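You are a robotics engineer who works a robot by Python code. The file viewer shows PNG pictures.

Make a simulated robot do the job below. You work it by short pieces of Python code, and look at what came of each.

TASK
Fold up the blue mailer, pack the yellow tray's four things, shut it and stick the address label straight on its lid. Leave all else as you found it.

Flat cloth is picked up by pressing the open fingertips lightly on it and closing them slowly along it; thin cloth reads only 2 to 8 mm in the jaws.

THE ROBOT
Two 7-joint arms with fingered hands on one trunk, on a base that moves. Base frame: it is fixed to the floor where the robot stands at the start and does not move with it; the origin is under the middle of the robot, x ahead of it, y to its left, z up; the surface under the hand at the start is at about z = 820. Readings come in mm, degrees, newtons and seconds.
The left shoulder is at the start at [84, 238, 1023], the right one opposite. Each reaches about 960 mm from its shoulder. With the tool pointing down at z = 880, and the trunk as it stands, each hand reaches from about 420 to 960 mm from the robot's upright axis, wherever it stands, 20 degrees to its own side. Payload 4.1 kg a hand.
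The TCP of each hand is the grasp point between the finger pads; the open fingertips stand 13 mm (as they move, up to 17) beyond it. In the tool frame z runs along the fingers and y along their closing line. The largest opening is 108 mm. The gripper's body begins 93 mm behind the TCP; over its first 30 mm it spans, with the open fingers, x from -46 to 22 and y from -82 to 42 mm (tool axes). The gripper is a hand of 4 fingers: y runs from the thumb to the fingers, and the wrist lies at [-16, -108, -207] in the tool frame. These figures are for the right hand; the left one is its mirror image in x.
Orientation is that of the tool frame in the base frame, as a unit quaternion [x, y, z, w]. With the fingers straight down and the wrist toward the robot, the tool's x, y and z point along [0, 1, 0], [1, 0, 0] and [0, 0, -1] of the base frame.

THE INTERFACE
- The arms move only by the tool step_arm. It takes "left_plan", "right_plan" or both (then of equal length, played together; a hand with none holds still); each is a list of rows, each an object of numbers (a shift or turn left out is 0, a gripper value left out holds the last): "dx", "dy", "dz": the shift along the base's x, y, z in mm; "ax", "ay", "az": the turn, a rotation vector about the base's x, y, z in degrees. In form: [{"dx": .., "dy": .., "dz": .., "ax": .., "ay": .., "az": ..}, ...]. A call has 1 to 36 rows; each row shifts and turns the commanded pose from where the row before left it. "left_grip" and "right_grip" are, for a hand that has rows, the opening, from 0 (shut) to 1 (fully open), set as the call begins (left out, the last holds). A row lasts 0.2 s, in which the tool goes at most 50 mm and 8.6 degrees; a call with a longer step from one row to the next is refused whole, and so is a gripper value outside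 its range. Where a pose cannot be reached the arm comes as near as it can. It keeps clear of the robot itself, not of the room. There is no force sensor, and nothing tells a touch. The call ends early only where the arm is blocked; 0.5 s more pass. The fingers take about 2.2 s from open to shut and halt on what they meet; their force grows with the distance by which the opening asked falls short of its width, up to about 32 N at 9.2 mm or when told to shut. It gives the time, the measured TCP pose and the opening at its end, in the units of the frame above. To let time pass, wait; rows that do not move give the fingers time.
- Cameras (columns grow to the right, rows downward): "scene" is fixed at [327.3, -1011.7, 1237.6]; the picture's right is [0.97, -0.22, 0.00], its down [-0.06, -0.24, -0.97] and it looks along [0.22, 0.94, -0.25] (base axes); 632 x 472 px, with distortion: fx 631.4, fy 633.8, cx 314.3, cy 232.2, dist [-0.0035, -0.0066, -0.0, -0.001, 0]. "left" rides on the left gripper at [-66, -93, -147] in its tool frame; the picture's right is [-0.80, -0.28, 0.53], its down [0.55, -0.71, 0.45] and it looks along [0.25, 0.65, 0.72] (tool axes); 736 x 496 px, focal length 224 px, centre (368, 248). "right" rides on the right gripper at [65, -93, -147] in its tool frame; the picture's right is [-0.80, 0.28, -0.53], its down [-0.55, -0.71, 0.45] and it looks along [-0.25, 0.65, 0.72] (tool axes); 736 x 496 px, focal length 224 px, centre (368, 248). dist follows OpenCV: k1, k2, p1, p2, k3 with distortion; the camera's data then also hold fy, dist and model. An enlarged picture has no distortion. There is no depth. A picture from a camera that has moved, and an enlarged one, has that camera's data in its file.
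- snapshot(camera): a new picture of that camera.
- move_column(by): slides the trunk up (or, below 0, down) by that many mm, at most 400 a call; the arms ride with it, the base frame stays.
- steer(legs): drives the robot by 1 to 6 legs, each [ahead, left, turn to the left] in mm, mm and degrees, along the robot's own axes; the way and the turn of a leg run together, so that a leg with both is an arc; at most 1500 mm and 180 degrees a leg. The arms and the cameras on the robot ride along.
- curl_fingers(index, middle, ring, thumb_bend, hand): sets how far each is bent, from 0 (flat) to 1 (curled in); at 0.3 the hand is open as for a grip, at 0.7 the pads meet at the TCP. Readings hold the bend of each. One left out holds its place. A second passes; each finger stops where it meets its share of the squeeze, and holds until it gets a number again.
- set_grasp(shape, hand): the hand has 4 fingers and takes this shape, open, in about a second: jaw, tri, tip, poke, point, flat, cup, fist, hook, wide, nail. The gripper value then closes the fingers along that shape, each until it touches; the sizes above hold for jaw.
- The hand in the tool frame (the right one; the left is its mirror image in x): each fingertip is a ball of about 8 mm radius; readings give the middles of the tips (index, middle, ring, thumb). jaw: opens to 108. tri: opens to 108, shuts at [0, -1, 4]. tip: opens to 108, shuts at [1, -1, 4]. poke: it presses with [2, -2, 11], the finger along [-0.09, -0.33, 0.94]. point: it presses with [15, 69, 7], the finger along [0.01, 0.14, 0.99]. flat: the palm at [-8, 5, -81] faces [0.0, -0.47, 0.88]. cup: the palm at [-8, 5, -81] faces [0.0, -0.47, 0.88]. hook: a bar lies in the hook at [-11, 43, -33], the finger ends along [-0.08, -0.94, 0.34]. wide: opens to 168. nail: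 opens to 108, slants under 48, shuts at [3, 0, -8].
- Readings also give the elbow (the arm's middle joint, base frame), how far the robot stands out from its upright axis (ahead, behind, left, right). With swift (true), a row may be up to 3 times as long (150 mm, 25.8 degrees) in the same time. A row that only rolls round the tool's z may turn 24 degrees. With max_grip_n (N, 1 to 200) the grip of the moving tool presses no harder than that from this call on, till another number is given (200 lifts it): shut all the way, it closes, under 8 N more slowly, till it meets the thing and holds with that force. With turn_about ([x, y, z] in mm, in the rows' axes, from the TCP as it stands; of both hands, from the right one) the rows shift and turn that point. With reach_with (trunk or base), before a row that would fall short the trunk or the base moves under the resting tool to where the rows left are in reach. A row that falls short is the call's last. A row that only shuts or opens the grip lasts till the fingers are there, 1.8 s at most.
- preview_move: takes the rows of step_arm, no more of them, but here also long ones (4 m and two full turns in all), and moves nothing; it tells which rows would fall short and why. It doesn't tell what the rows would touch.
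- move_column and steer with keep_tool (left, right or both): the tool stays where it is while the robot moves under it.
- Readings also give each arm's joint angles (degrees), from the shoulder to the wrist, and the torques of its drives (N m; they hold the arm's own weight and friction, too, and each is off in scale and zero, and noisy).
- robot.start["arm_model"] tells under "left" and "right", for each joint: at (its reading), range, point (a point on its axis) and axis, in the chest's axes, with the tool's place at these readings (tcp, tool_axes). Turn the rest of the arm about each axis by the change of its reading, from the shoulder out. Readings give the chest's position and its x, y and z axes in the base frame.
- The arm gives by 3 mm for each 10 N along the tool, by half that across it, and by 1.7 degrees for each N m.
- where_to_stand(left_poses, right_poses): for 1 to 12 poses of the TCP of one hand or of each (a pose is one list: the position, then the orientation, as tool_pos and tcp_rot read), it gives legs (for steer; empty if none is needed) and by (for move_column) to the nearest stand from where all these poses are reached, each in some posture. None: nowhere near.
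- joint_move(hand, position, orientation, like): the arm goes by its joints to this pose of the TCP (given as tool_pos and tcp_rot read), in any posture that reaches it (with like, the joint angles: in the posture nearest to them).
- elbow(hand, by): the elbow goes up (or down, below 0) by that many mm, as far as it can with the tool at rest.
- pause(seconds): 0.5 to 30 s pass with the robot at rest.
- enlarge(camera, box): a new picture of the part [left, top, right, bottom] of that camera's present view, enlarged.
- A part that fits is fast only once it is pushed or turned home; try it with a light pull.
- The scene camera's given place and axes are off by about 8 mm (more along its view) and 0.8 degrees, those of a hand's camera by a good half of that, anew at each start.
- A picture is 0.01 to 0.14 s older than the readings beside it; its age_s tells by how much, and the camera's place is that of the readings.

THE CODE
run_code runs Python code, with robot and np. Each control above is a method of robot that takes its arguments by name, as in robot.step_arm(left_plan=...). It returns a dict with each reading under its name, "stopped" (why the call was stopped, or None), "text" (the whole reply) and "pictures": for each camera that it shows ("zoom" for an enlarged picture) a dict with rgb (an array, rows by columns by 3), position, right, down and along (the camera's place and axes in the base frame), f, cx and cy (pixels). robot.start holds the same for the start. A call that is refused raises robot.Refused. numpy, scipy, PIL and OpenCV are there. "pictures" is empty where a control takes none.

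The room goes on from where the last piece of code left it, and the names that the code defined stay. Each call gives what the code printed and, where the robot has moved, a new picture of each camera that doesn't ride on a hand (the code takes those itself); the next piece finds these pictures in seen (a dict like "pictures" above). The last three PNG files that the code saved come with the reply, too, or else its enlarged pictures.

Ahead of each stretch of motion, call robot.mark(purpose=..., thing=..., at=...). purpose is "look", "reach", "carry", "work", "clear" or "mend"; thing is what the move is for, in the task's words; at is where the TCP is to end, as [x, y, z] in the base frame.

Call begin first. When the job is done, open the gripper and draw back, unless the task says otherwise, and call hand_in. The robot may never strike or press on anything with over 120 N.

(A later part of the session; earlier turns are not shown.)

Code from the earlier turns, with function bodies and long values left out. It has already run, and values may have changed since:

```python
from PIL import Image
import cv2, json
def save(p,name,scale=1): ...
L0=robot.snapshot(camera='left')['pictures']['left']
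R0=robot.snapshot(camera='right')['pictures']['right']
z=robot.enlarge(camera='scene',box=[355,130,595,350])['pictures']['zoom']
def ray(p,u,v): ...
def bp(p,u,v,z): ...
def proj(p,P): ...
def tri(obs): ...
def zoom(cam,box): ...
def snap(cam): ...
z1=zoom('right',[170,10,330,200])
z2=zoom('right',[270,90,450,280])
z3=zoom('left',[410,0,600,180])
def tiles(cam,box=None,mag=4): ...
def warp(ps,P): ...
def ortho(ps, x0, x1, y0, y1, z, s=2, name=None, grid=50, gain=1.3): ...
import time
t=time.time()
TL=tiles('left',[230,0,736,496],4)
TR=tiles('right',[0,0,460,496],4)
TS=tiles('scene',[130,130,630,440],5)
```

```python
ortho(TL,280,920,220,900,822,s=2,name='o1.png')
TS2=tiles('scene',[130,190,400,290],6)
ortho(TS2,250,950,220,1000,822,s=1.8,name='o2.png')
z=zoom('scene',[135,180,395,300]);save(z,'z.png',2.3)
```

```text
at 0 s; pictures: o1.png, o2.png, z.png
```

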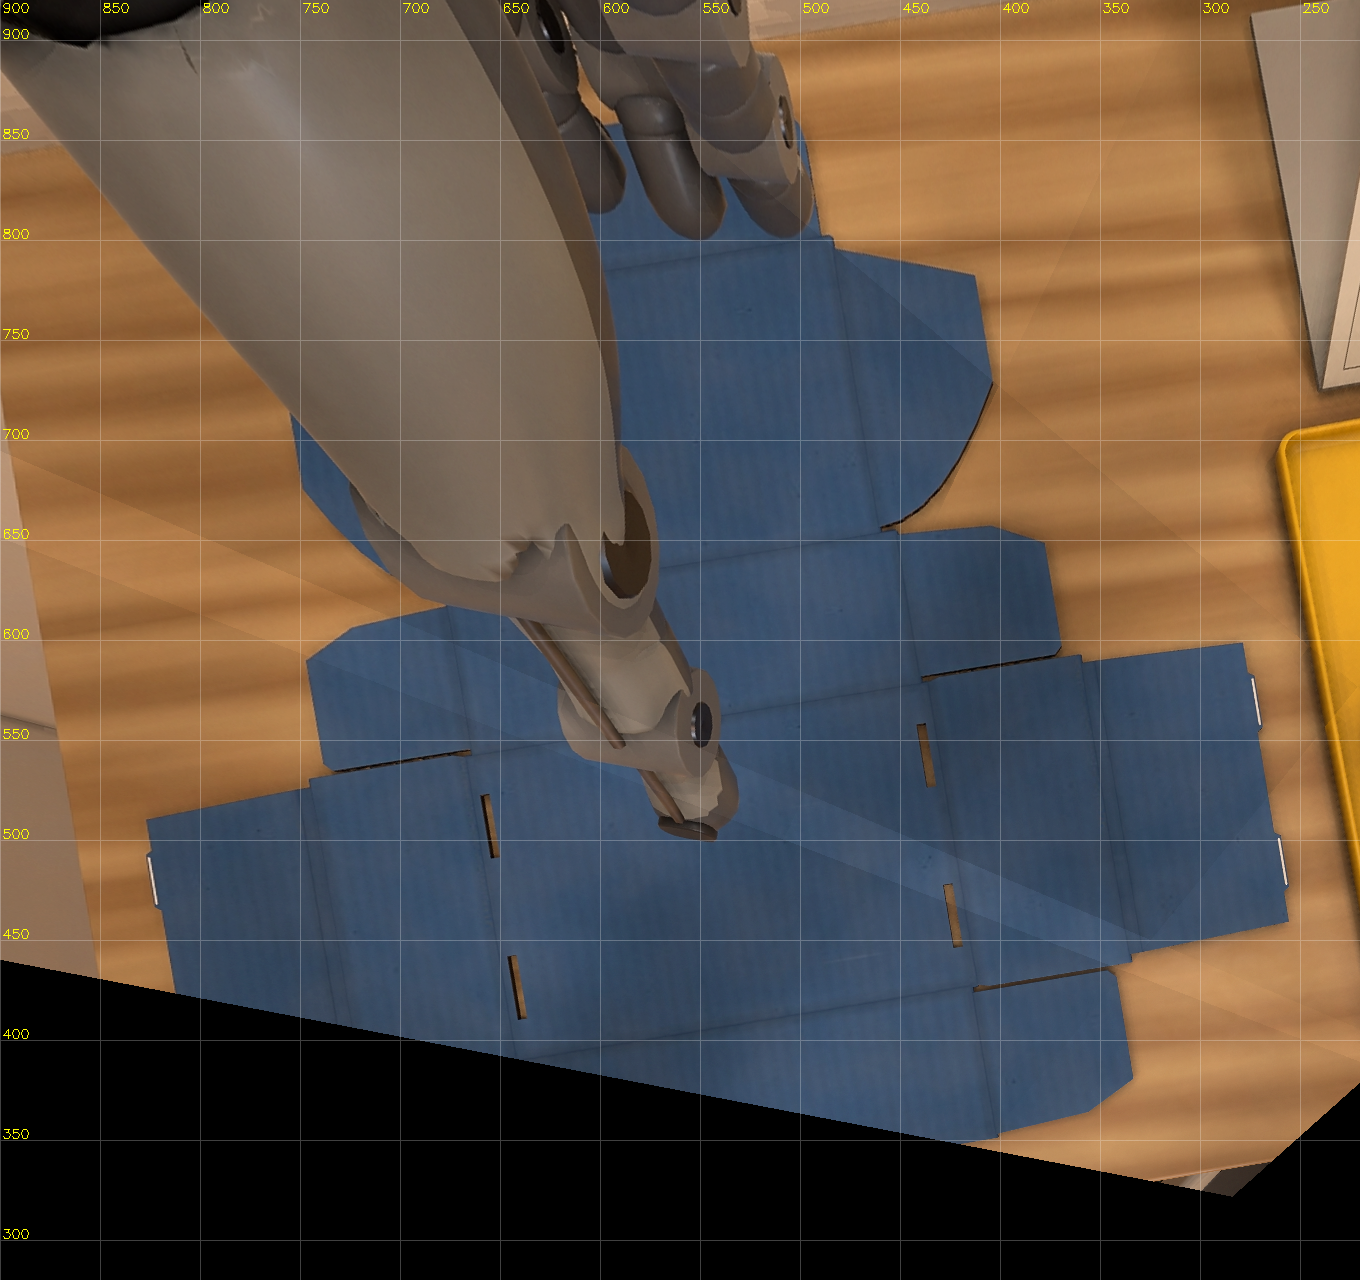

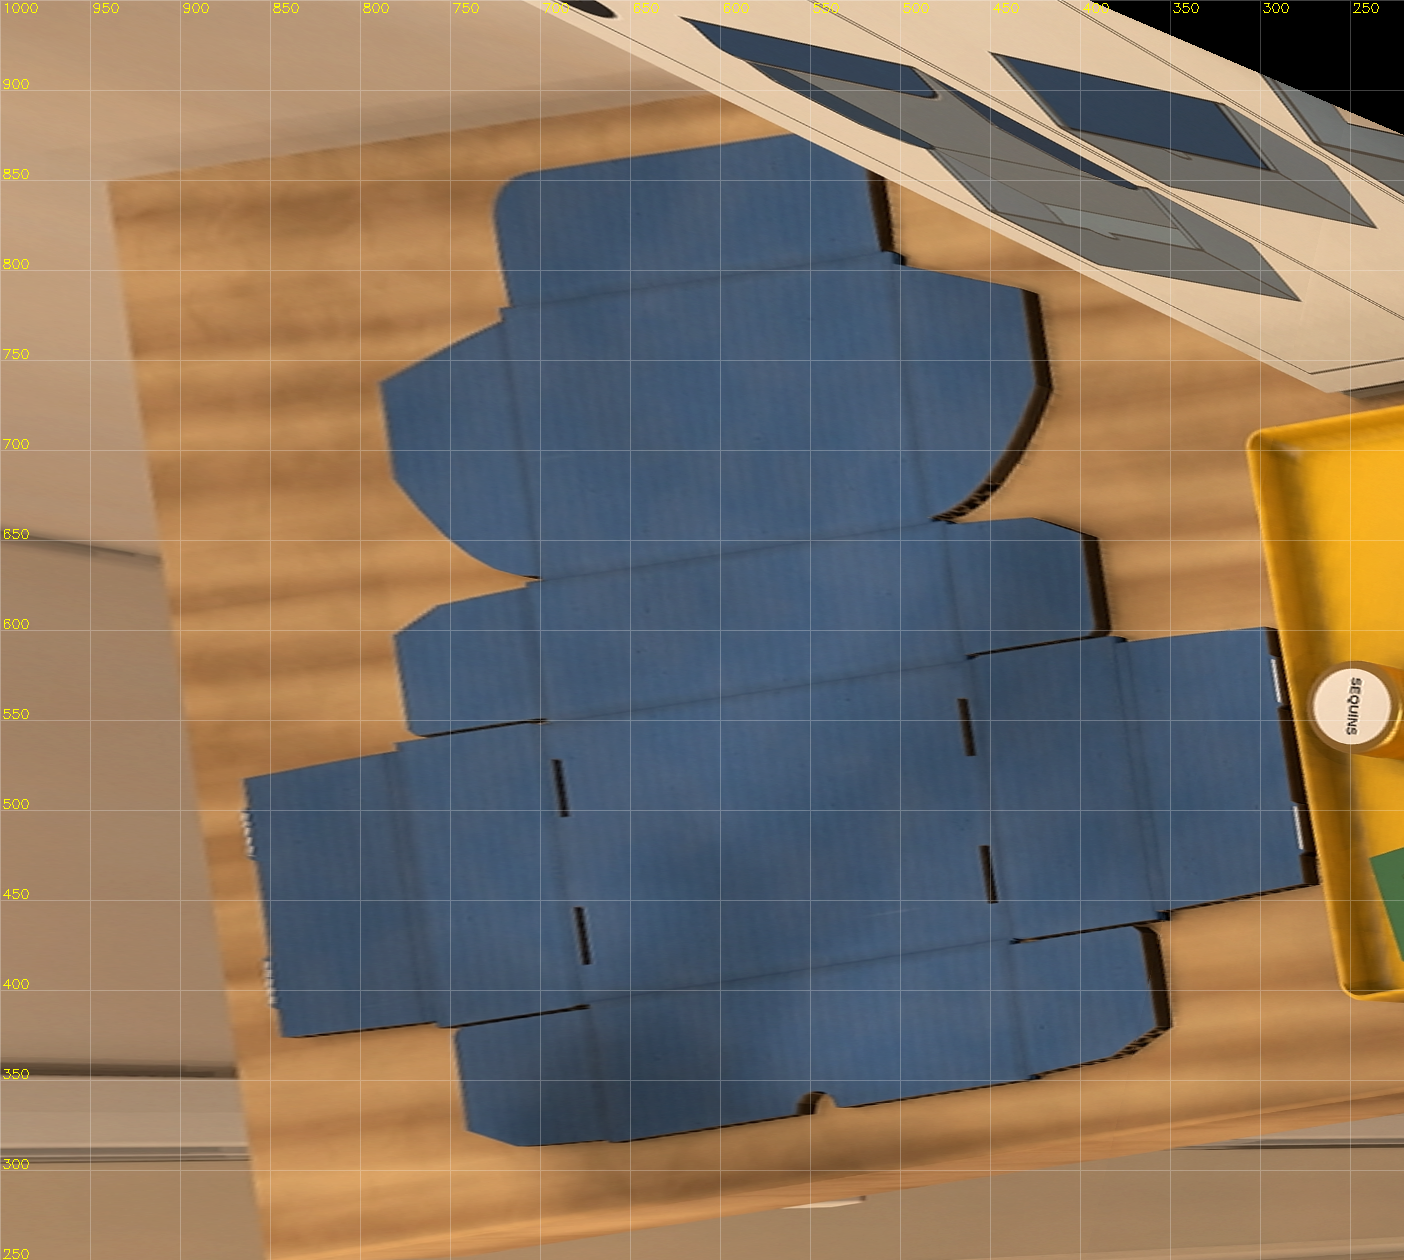

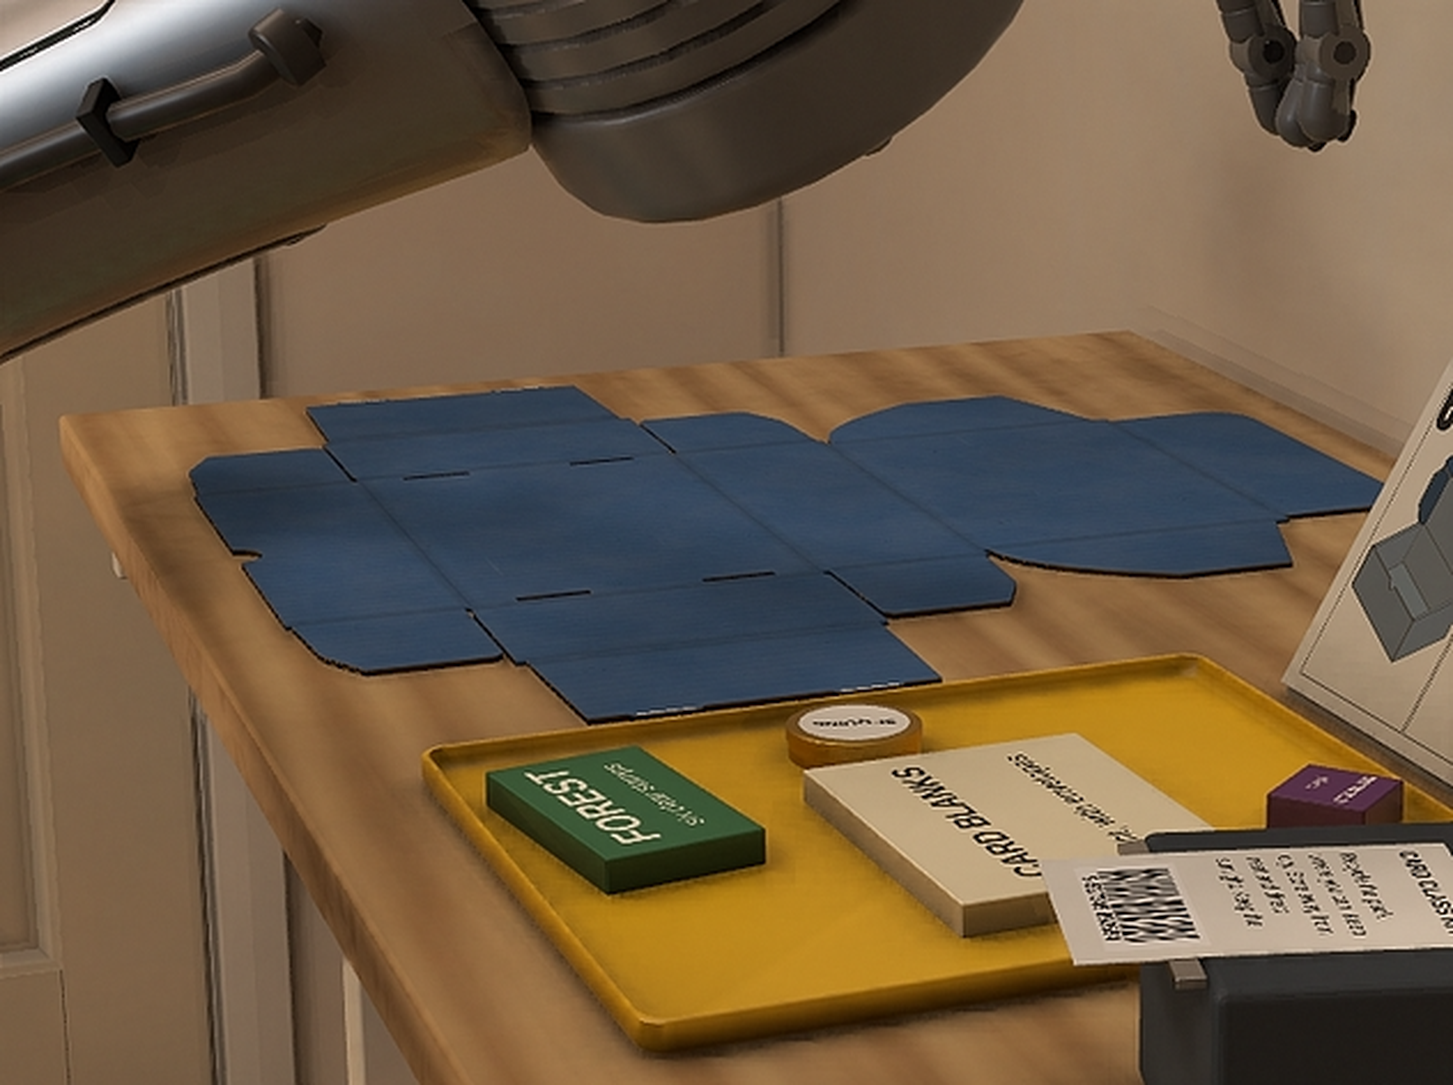

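```python
z=zoom('scene',[160,228,265,290]);save(z,'z1.png',2.3)
z=zoom('scene',[280,205,385,265]);save(z,'z2.png',2.3)
z=zoom('left',[320,300,440,400]);save(z,'z3.png',1.8)
```

```text
at 0 s; pictures: z1.png, z2.png, z3.png
```

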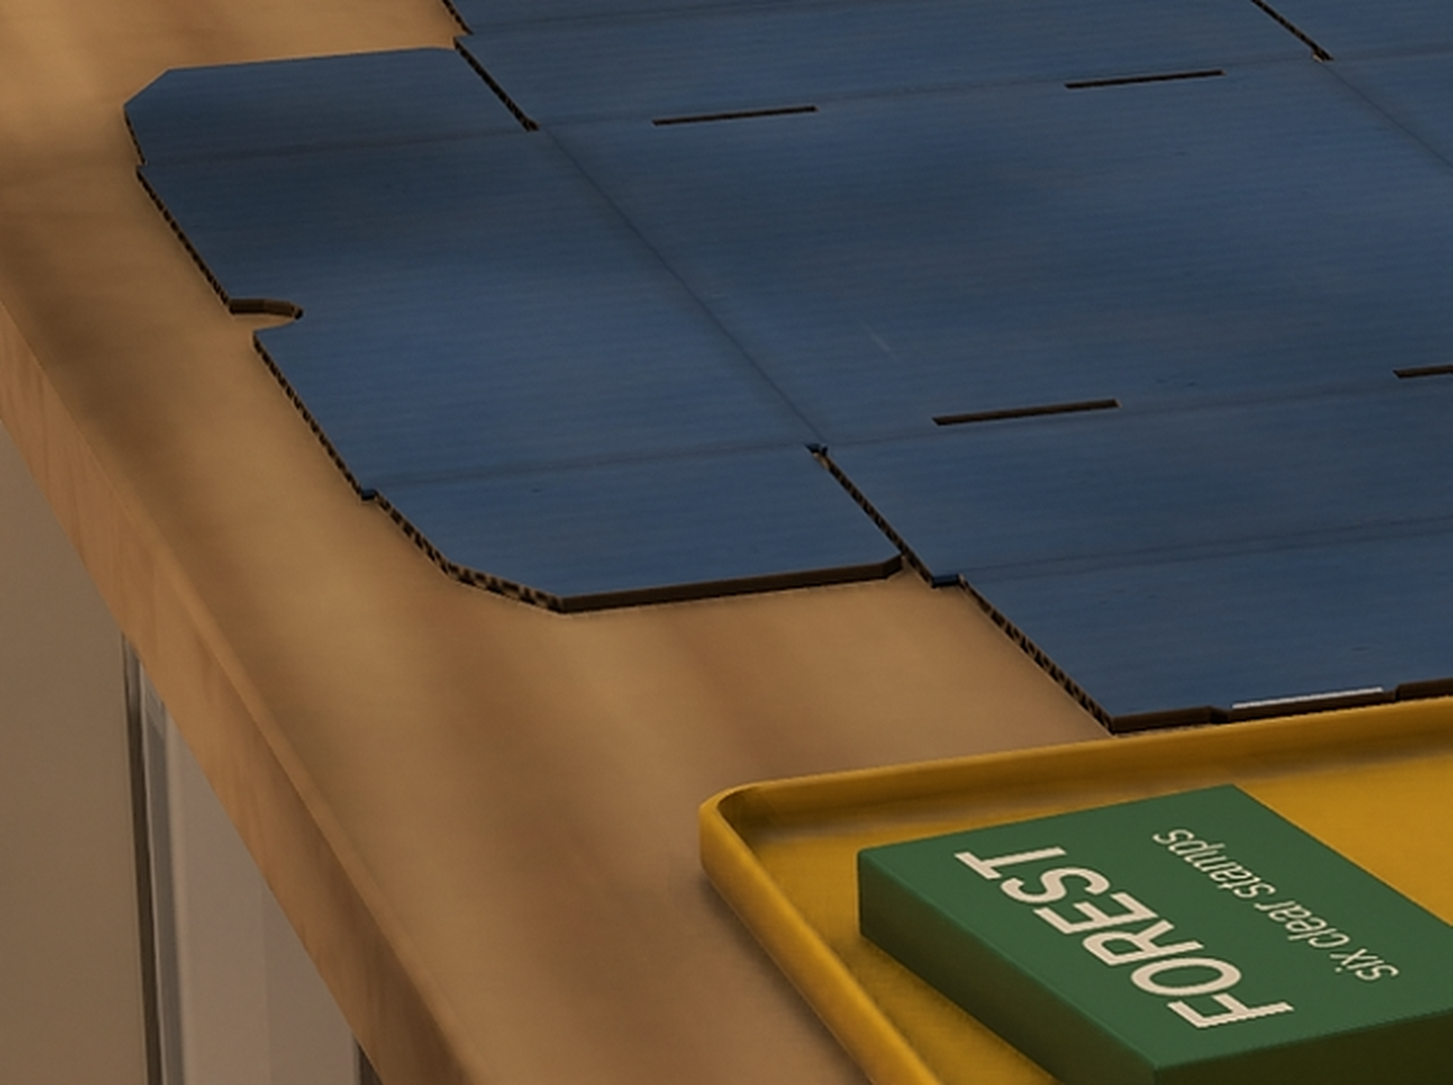

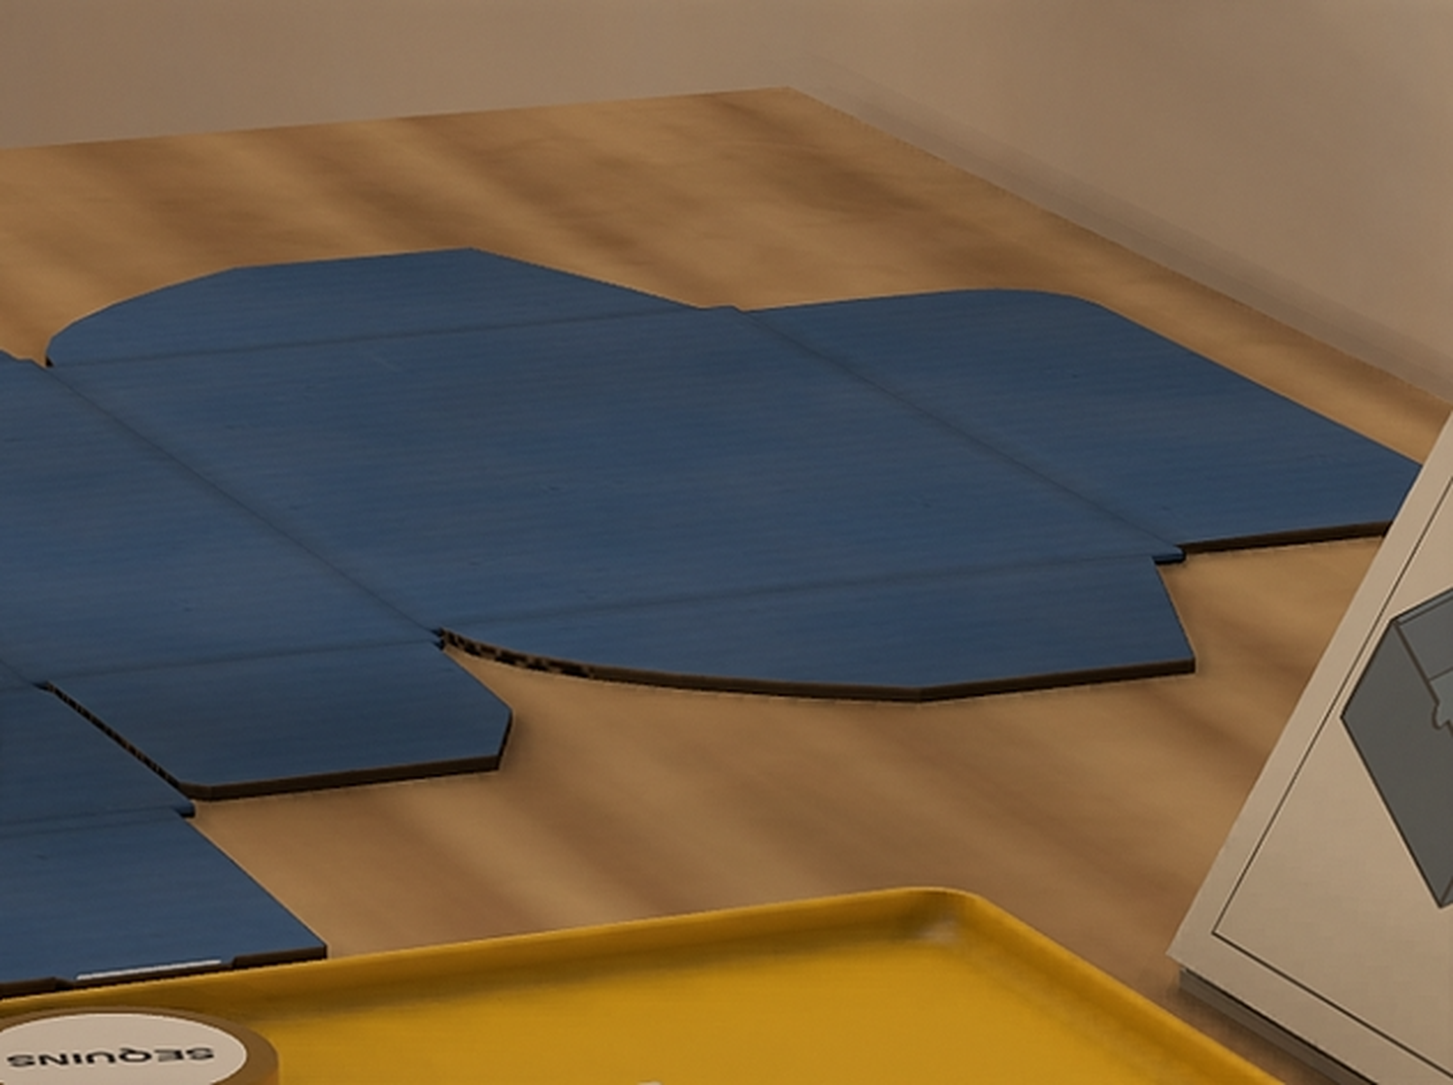

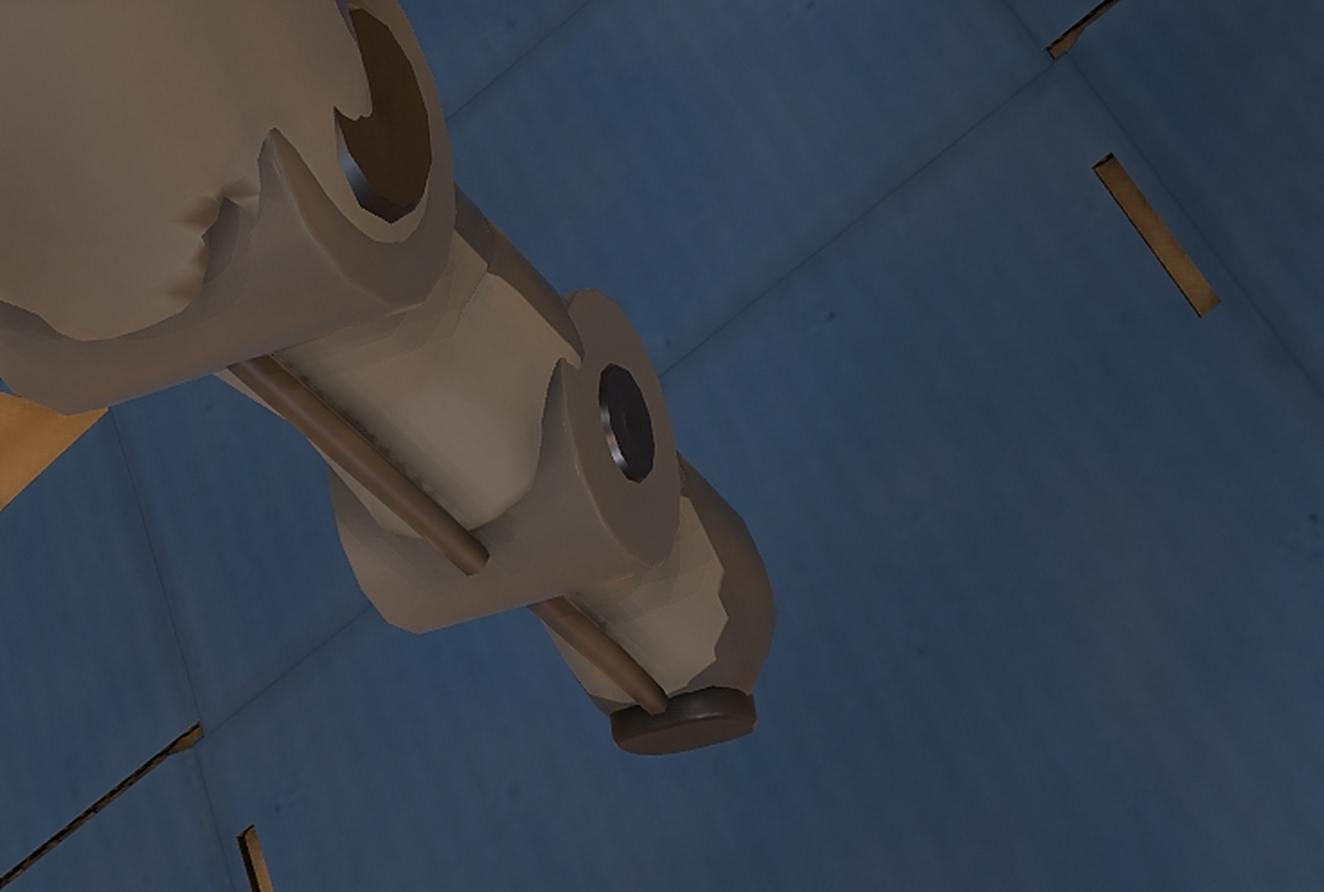

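```python
import os
print(os.cpu_count())
S0=robot.start['pictures']['scene']
print({k:v for k,v in S0.items() if k!='rgb'})
for uv in [(10,400),(100,383),(175,368),(210,466)]:
    print(uv,bp(S0,*uv,0))
z=zoom('scene',[0,130,316,472]);save(z,'z1.png',2)
z=zoom('scene',[100,0,420,240]);save(z,'z2.png',2)
z=zoom('scene',[310,270,440,375]);save(z,'z3.png',2)
print(robot.start['text'])
```

```text
2
{'position': array([  327.3, -1011.7,  1237.6]), 'right': array([ 0.9749, -0.2226,  0.    ]), 'down': array([-0.0552, -0.2419, -0.9687]), 'along': array([ 0.2157,  0.9444, -0.2481]), 'f': 631.4, 'cx': 314.3, 'cy': 232.2, 'fy': 633.8, 'dist': array([-0.0035, -0.0066, -0.    , -0.001 ,  0.    ]), 'model': 'radial', 'age_s': 0.041}
(10, 400) [-331.92127406 1410.78011037    0.        ]
(100, 383) [-4.52938255e+00  1.47702645e+03 -2.27373675e-13]
(175, 368) [ 296.8511535  1545.97773377    0.        ]
(210, 466) [397.40406205 811.53901681   0.        ]
clock: 0.0
left_tool_pos: [520.3, 430.7, 1047.9]
left_tcp_rot: [0.707, 0.707, -0.002, 0.001]
left_gripper_width: 107.8
left_shape: jaw
left_bend: [0.3, 0.3, 0.3, 0.3]
left_fingertips: [[-8.7, 60.8, 4.0], [10.5, 61.8, 3.8], [28.0, 61.9, 0.4], [6.7, -61.3, 1.6]]
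left_joint angles: [38.4, 82.2, 6.3, 124.9, 84.1, -101.5, 44.2]
left_joint torques: [12.82, 14.16, 7.12, -0.9, -1.24, 0.64, 0.08]
left_elbow: [204.9, 601.8, 1026.6]
right_tool_pos: [556.9, -72.8, 1096.8]
right_tcp_rot: [0.707, 0.707, -0.001, 0.0]
right_gripper_width: 107.6
right_shape: jaw
right_bend: [0.3, 0.3, 0.3, 0.3]
right_fingertips: [[9.1, 61.0, 4.1], [-9.9, 62.1, 4.7], [-28.4, 61.8, -0.5], [-6.9, -61.2, 2.2]]
right_joint angles: [103.4, 53.4, -53.4, 99.2, -99.5, 101.9, -114.1]
right_joint torques: [27.34, 8.32, 7.71, -3.34, -0.12, -0.6, 0.09]
right_elbow: [400.3, -400.0, 1192.4]
trunk travel left (down, up): [-525.0, 415.0]
robot x, y, heading: [0.3, -0.0, 0.0]
stands out: [639.0, 289.0, 683.0, 475.0]
chest position: [3.7, 0.6, 1017.5]
chest axes: [[1.0, 0.0, -0.0036], [0.0, 1.0, -0.0013], [0.0036, 0.0013, 1.0]]
at 0 s; pictures: z1.png, z2.png, z3.png
```

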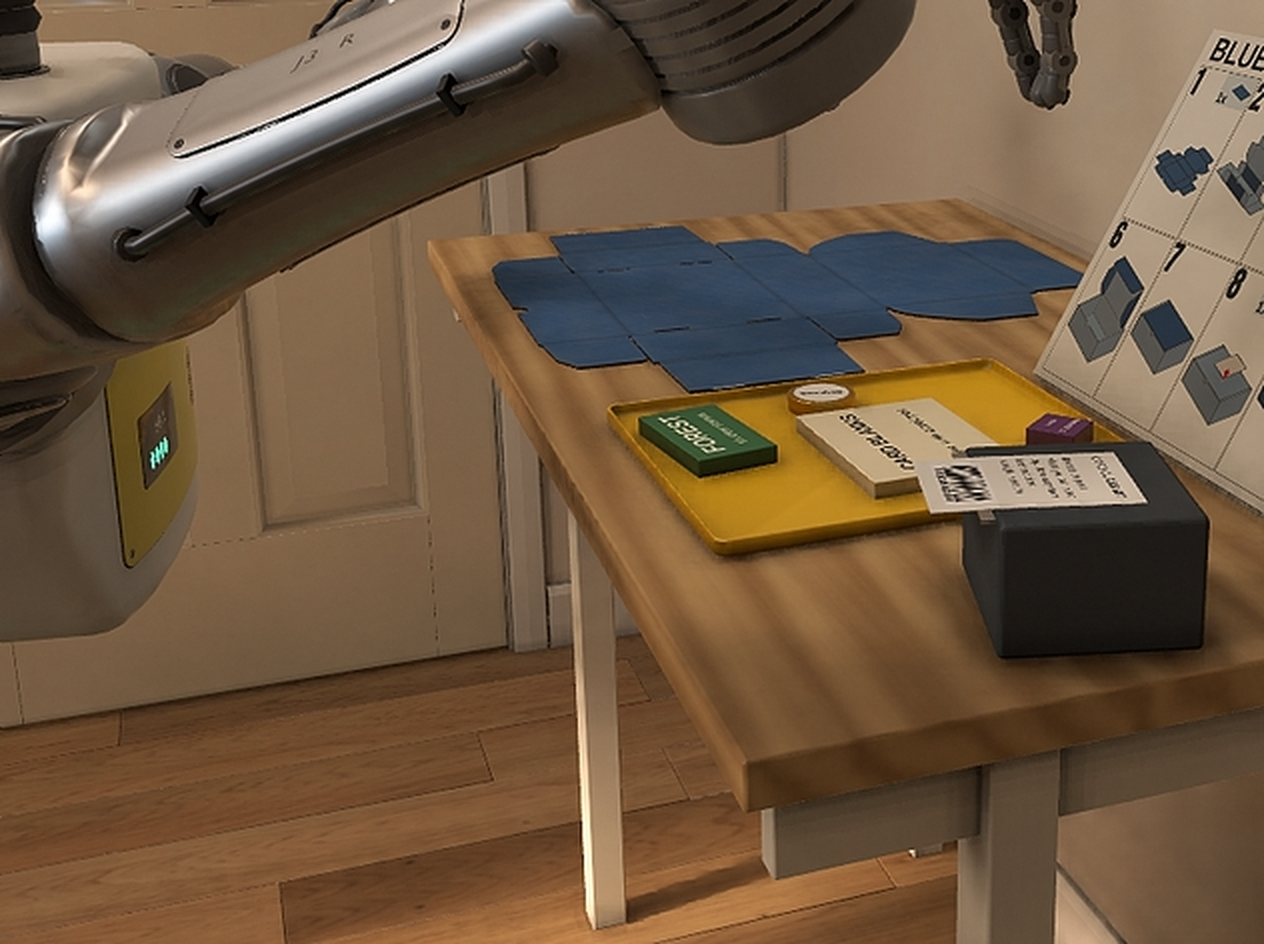

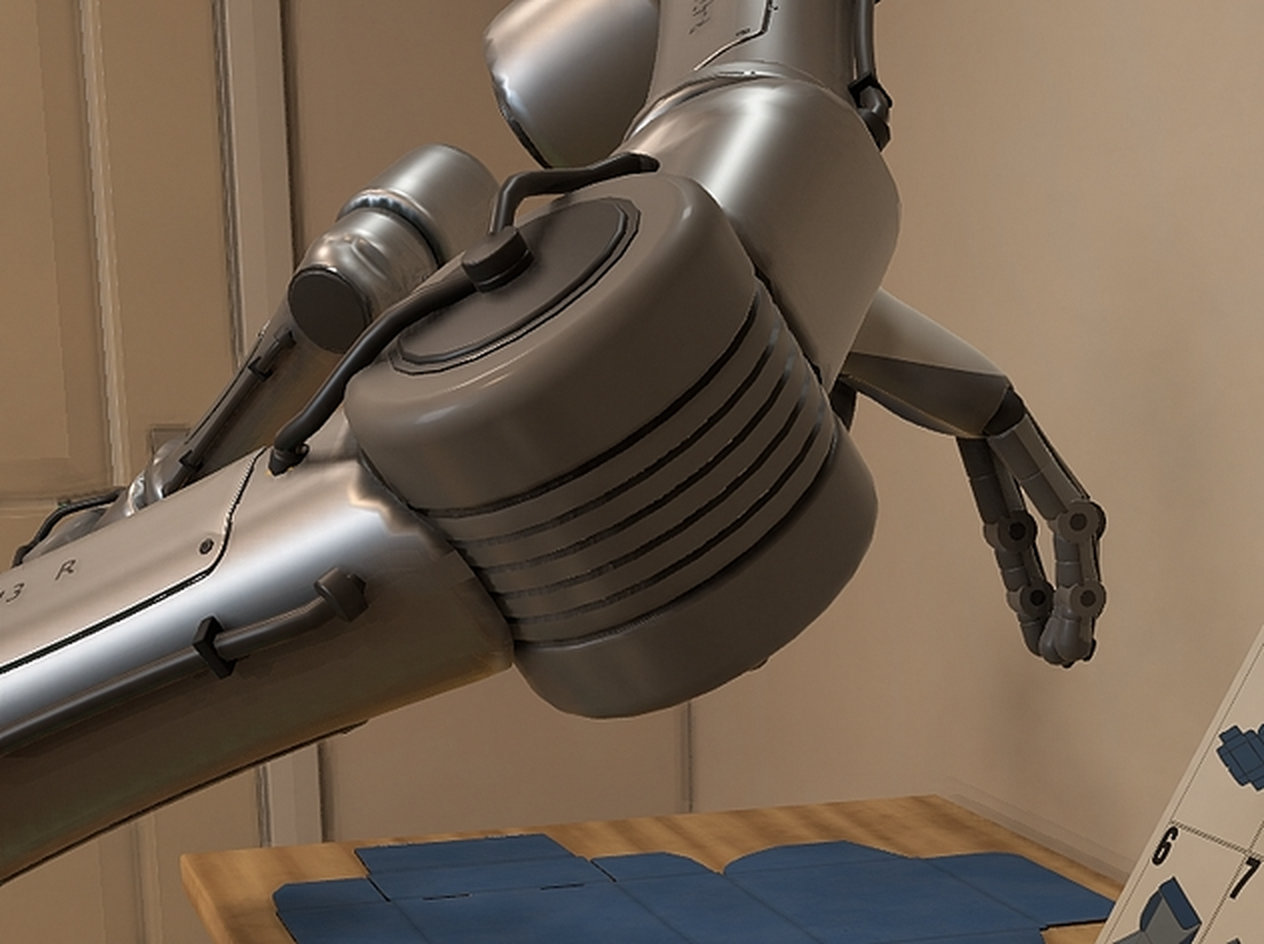

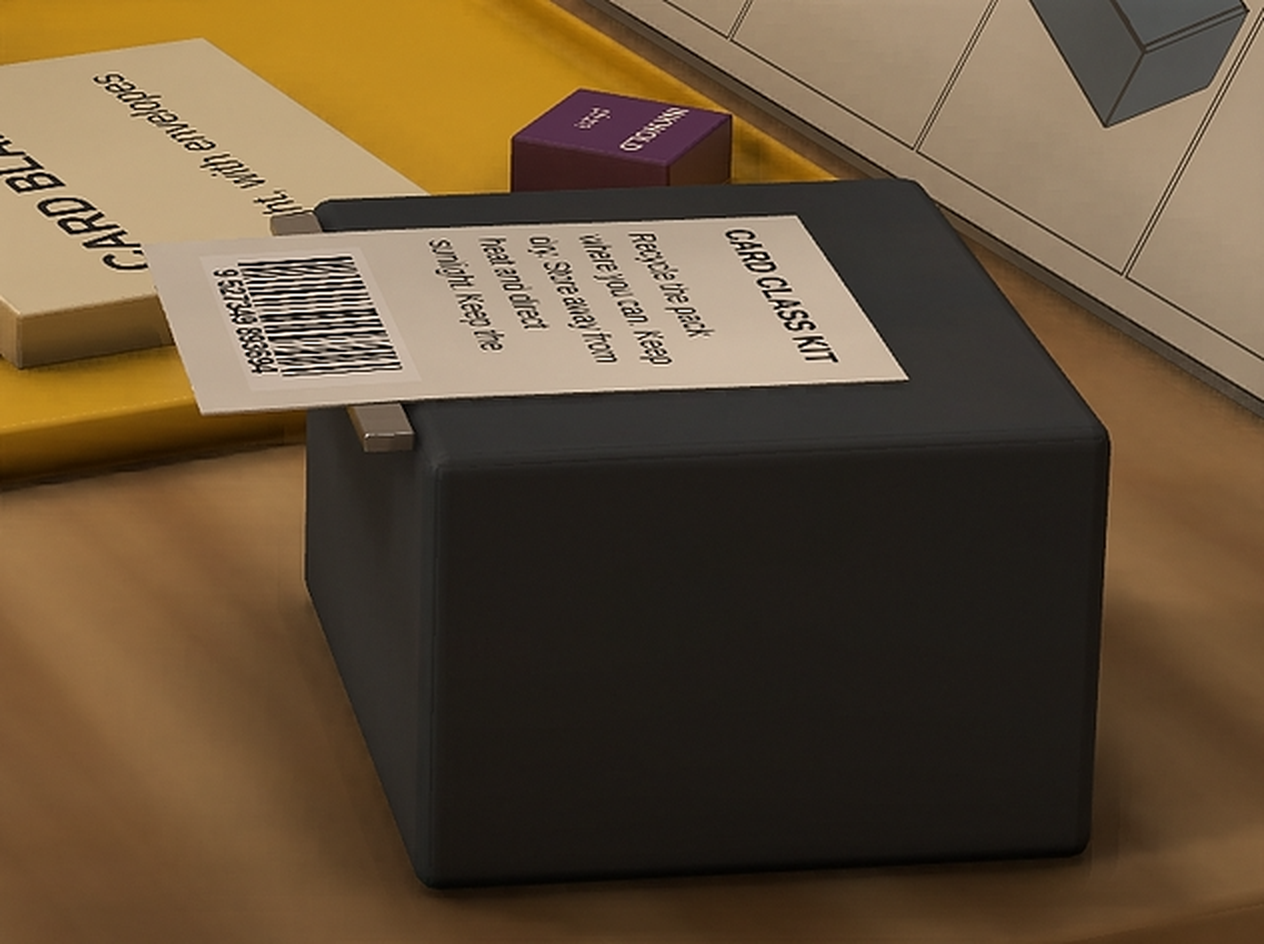

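```python
from scipy.spatial.transform import Rotation as Rot
from scipy.optimize import least_squares
import pickle
pickle.dump((TL,TR,TS,TS2,L0,R0),open('start_tiles.pkl','wb'))
def Rz(a): return Rot.from_euler('z',a,degrees=True).as_matrix()
def Rx(a): return Rot.from_euler('x',a,degrees=True).as_matrix()
def Ry(a): return Rot.from_euler('y',a,degrees=True).as_matrix()
def orthoF(ps,o,R,u0,u1,v0,v1,s=2,name=None,grid=20,gain=1.5,alpha=0.2):
    us=u1-(np.arange(int((u1-u0)*s))+0.5)/s; vs=v1-(np.arange(int((v1-v0)*s))+0.5)/s
    P=np.asarray(o)[None,None,:]+us[:,None,None]*R[:,0]+vs[None,:,None]*R[:,1]
    img=np.clip(warp(ps,P)*float(gain),0,255).astype(np.uint8)
    if grid:
        ov=img.copy()
        for x in range(int(np.ceil(u0/grid))*grid,int(u1)+1,grid):
            r=int((u1-x)*s);cv2.line(ov,(0,r),(img.shape[1],r),(255,255,255),1)
            for I in (img,ov): cv2.putText(I,str(x),(2,r-2),0,0.4,(255,255,0),1)
        for y in range(int(np.ceil(v0/grid))*grid,int(v1)+1,grid):
            c=int((v1-y)*s);cv2.line(ov,(c,0),(c,img.shape[0]),(255,255,255),1)
            for I in (img,ov): cv2.putText(I,str(y),(c+2,12),0,0.4,(255,255,0),1)
        img=cv2.addWeighted(img,1-alpha,ov,alpha,0)
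    if name: Image.fromarray(img).save(name)
    return img
O=np.array([485,539,822.]);RB=Rz(9.3)
orthoF(TL,O,RB,-165,165,-300,20,s=4,name='o1.png',gain=1.9)
orthoF(TL,O,RB,-120,165,0,300,s=4,name='o2.png',gain=1.9)
orthoF(TL,O,RB,130,390,-200,40,s=4,name='o3.png',gain=1.9);
```

```text
at 0 s; pictures: o1.png, o2.png, o3.png
```

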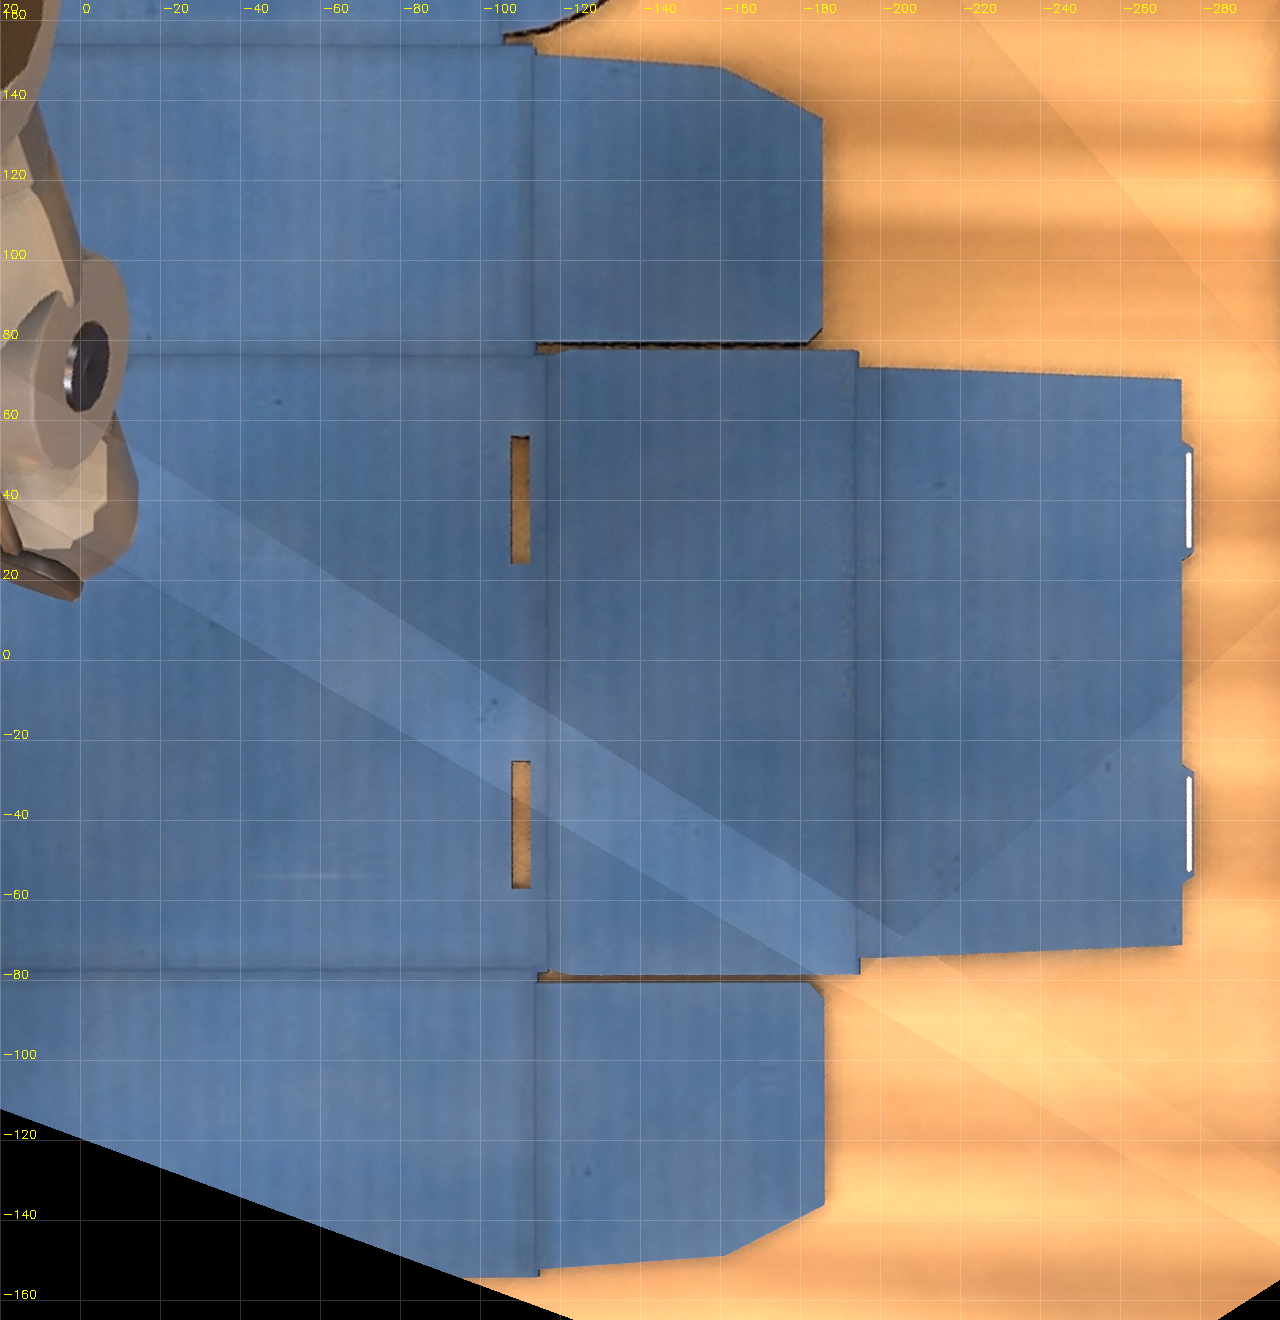

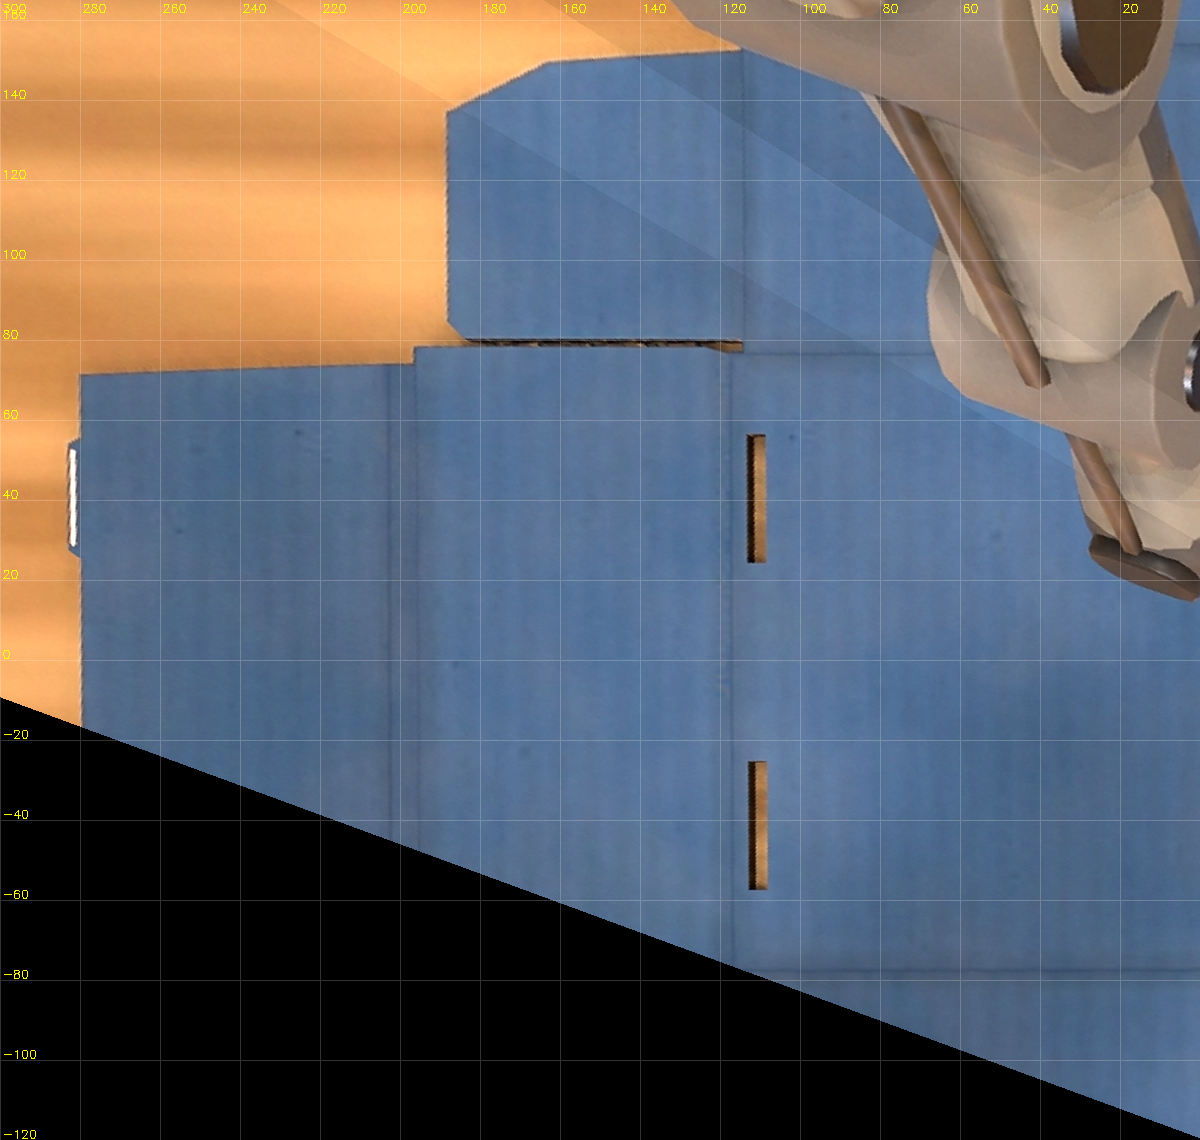

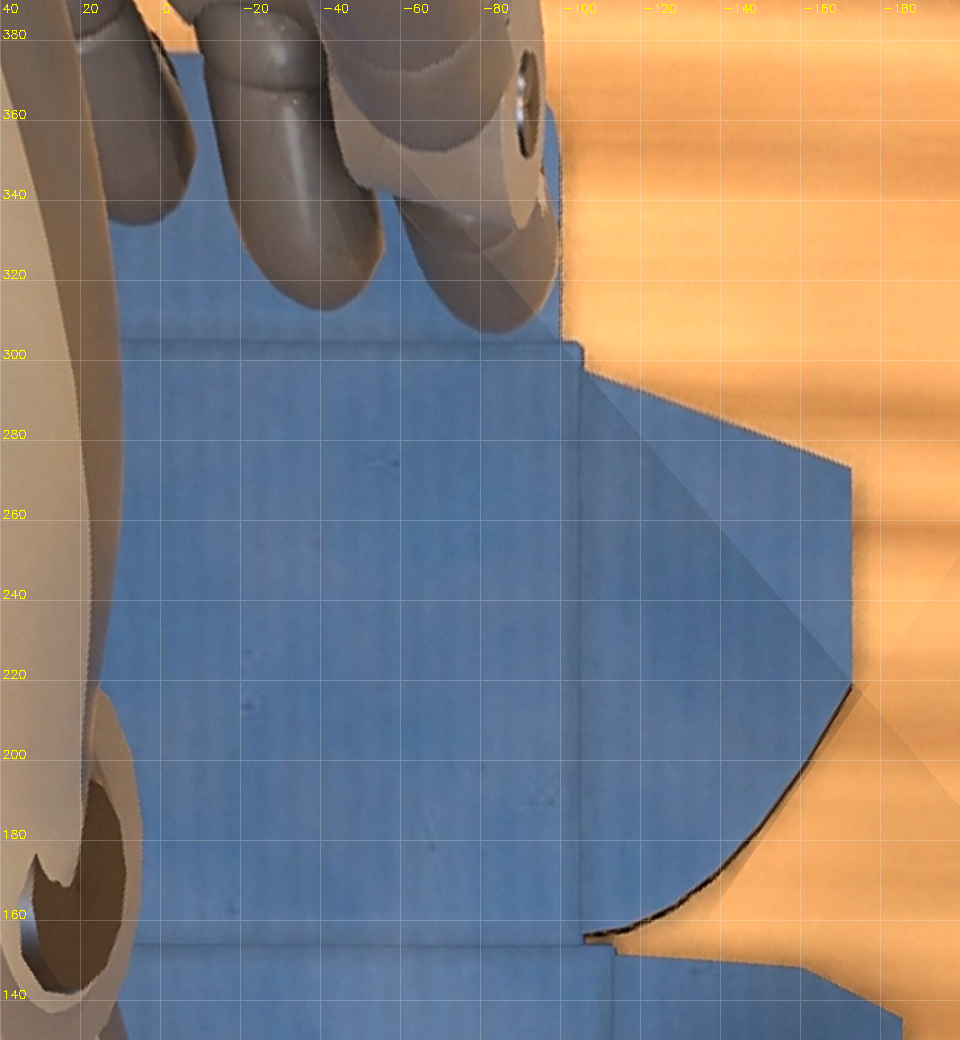

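```python
AM=robot.start['arm_model']
def fk(side,q):
    m=AM[side];R=np.eye(3);t=np.zeros(3);pts=[];axs=[]
    for i in range(7):
        a=np.array(m['axis'][i]);a=a/np.linalg.norm(a);p=np.array(m['point'][i])
        pts.append(R@p+t);axs.append(R@a)
        th=np.radians(q[i]-m['at'][i]);K=np.array([[0,-a[2],a[1]],[a[2],0,-a[0]],[-a[1],a[0],0]])
        Ri=np.eye(3)+np.sin(th)*K+(1-np.cos(th))*K@K
        t=R@(p-Ri@p)+t;R=R@Ri
    return R@np.array(m['tcp'])+t,R@np.array(m['tool_axes']).T,np.array(pts),np.array(axs)
def ik(side,p,Rt,q0,it=60):
    rg=np.array(AM[side]['range']);mid=rg.mean(1);half=(rg[:,1]-rg[:,0])/2;q=np.array(q0,float)
    for k in range(it):
        P,R,pts,axs=fk(side,q)
        e=np.r_[p-P,200*Rot.from_matrix(Rt@R.T).as_rotvec()]
        J=np.vstack([np.cross(axs,P-pts).T,200*axs.T])
        Ji=J.T@np.linalg.inv(J@J.T+25*np.eye(6))
        g=-((q-mid)/half)**3*0.15*(k<it-8)
        dq=Ji@e+(np.eye(7)-np.linalg.pinv(J)@J)@g
        dq=dq*min(1,0.3/np.abs(dq).max())
        q=np.clip(q+np.degrees(dq),rg[:,0],rg[:,1])
    return q,np.linalg.norm(e),(half-np.abs(q-mid)).min()
D0=np.array([[0,1,0],[1,0,0],[0,0,-1.]])
poses=[((110,-170,10),90,0),((22,-114,45),90,0),((-140,-40,10),0,0),((-50,-40,60),0,0),((0,-260,10),90,0),((0,-100,150),90,0),((0,-110,20),90,0),((0,-40,10),90,0),((0,-110,20),0,0),((129,-481,10),45,0),((-100,-400,10),0,0),((120,0,250),0,0),((0,0,20),0,0)]
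for D in (540,600,660):
  for by in (100,200,300,400):
    out=[]
    for p,yaw,_ in poses:
        pc=np.array([p[0]+D-4,p[1],p[2]+820-1017.5-by]);q,e,mg=ik('right',pc,Rz(yaw)@D0,[60,50,-40,90,-60,60,-60])
        out.append(int(mg) if e<2 else -1)
    print(D,by,out)
```

```text
540 100 [-1, -1, 9, 20, -1, -1, -1, -1, 23, -1, 15, 43, 33]
540 200 [-1, -1, 15, 23, -1, -1, -1, -1, 21, -1, 20, 48, 29]
540 300 [-1, -1, 11, 17, -1, -1, -1, -1, 11, -1, 11, 49, 19]
540 400 [-1, -1, 2, 8, -1, -1, -1, -1, 2, -1, 4, 39, 11]
600 100 [-1, -1, 16, 30, -1, -1, -1, -1, 34, -1, 24, 46, 42]
600 200 [-1, -1, 22, 31, -1, -1, -1, -1, 26, -1, 28, 52, 32]
600 300 [-1, -1, 11, 20, -1, -1, -1, -1, 16, -1, 16, 50, 23]
600 400 [-1, -1, 3, 11, -1, -1, -1, -1, 8, -1, 9, 46, 16]
660 100 [-1, -1, 26, 41, -1, -1, -1, -1, 42, -1, 34, 40, 46]
660 200 [-1, -1, 24, 34, -1, -1, -1, -1, 31, -1, 34, 47, 37]
660 300 [-1, -1, 14, 24, -1, -1, -1, -1, 23, -1, 23, 50, 29]
660 400 [-1, -1, 5, 16, -1, -1, -1, -1, 16, -1, 16, 45, 24]
at 0 s; pictures: none, as the robot has not moved
```

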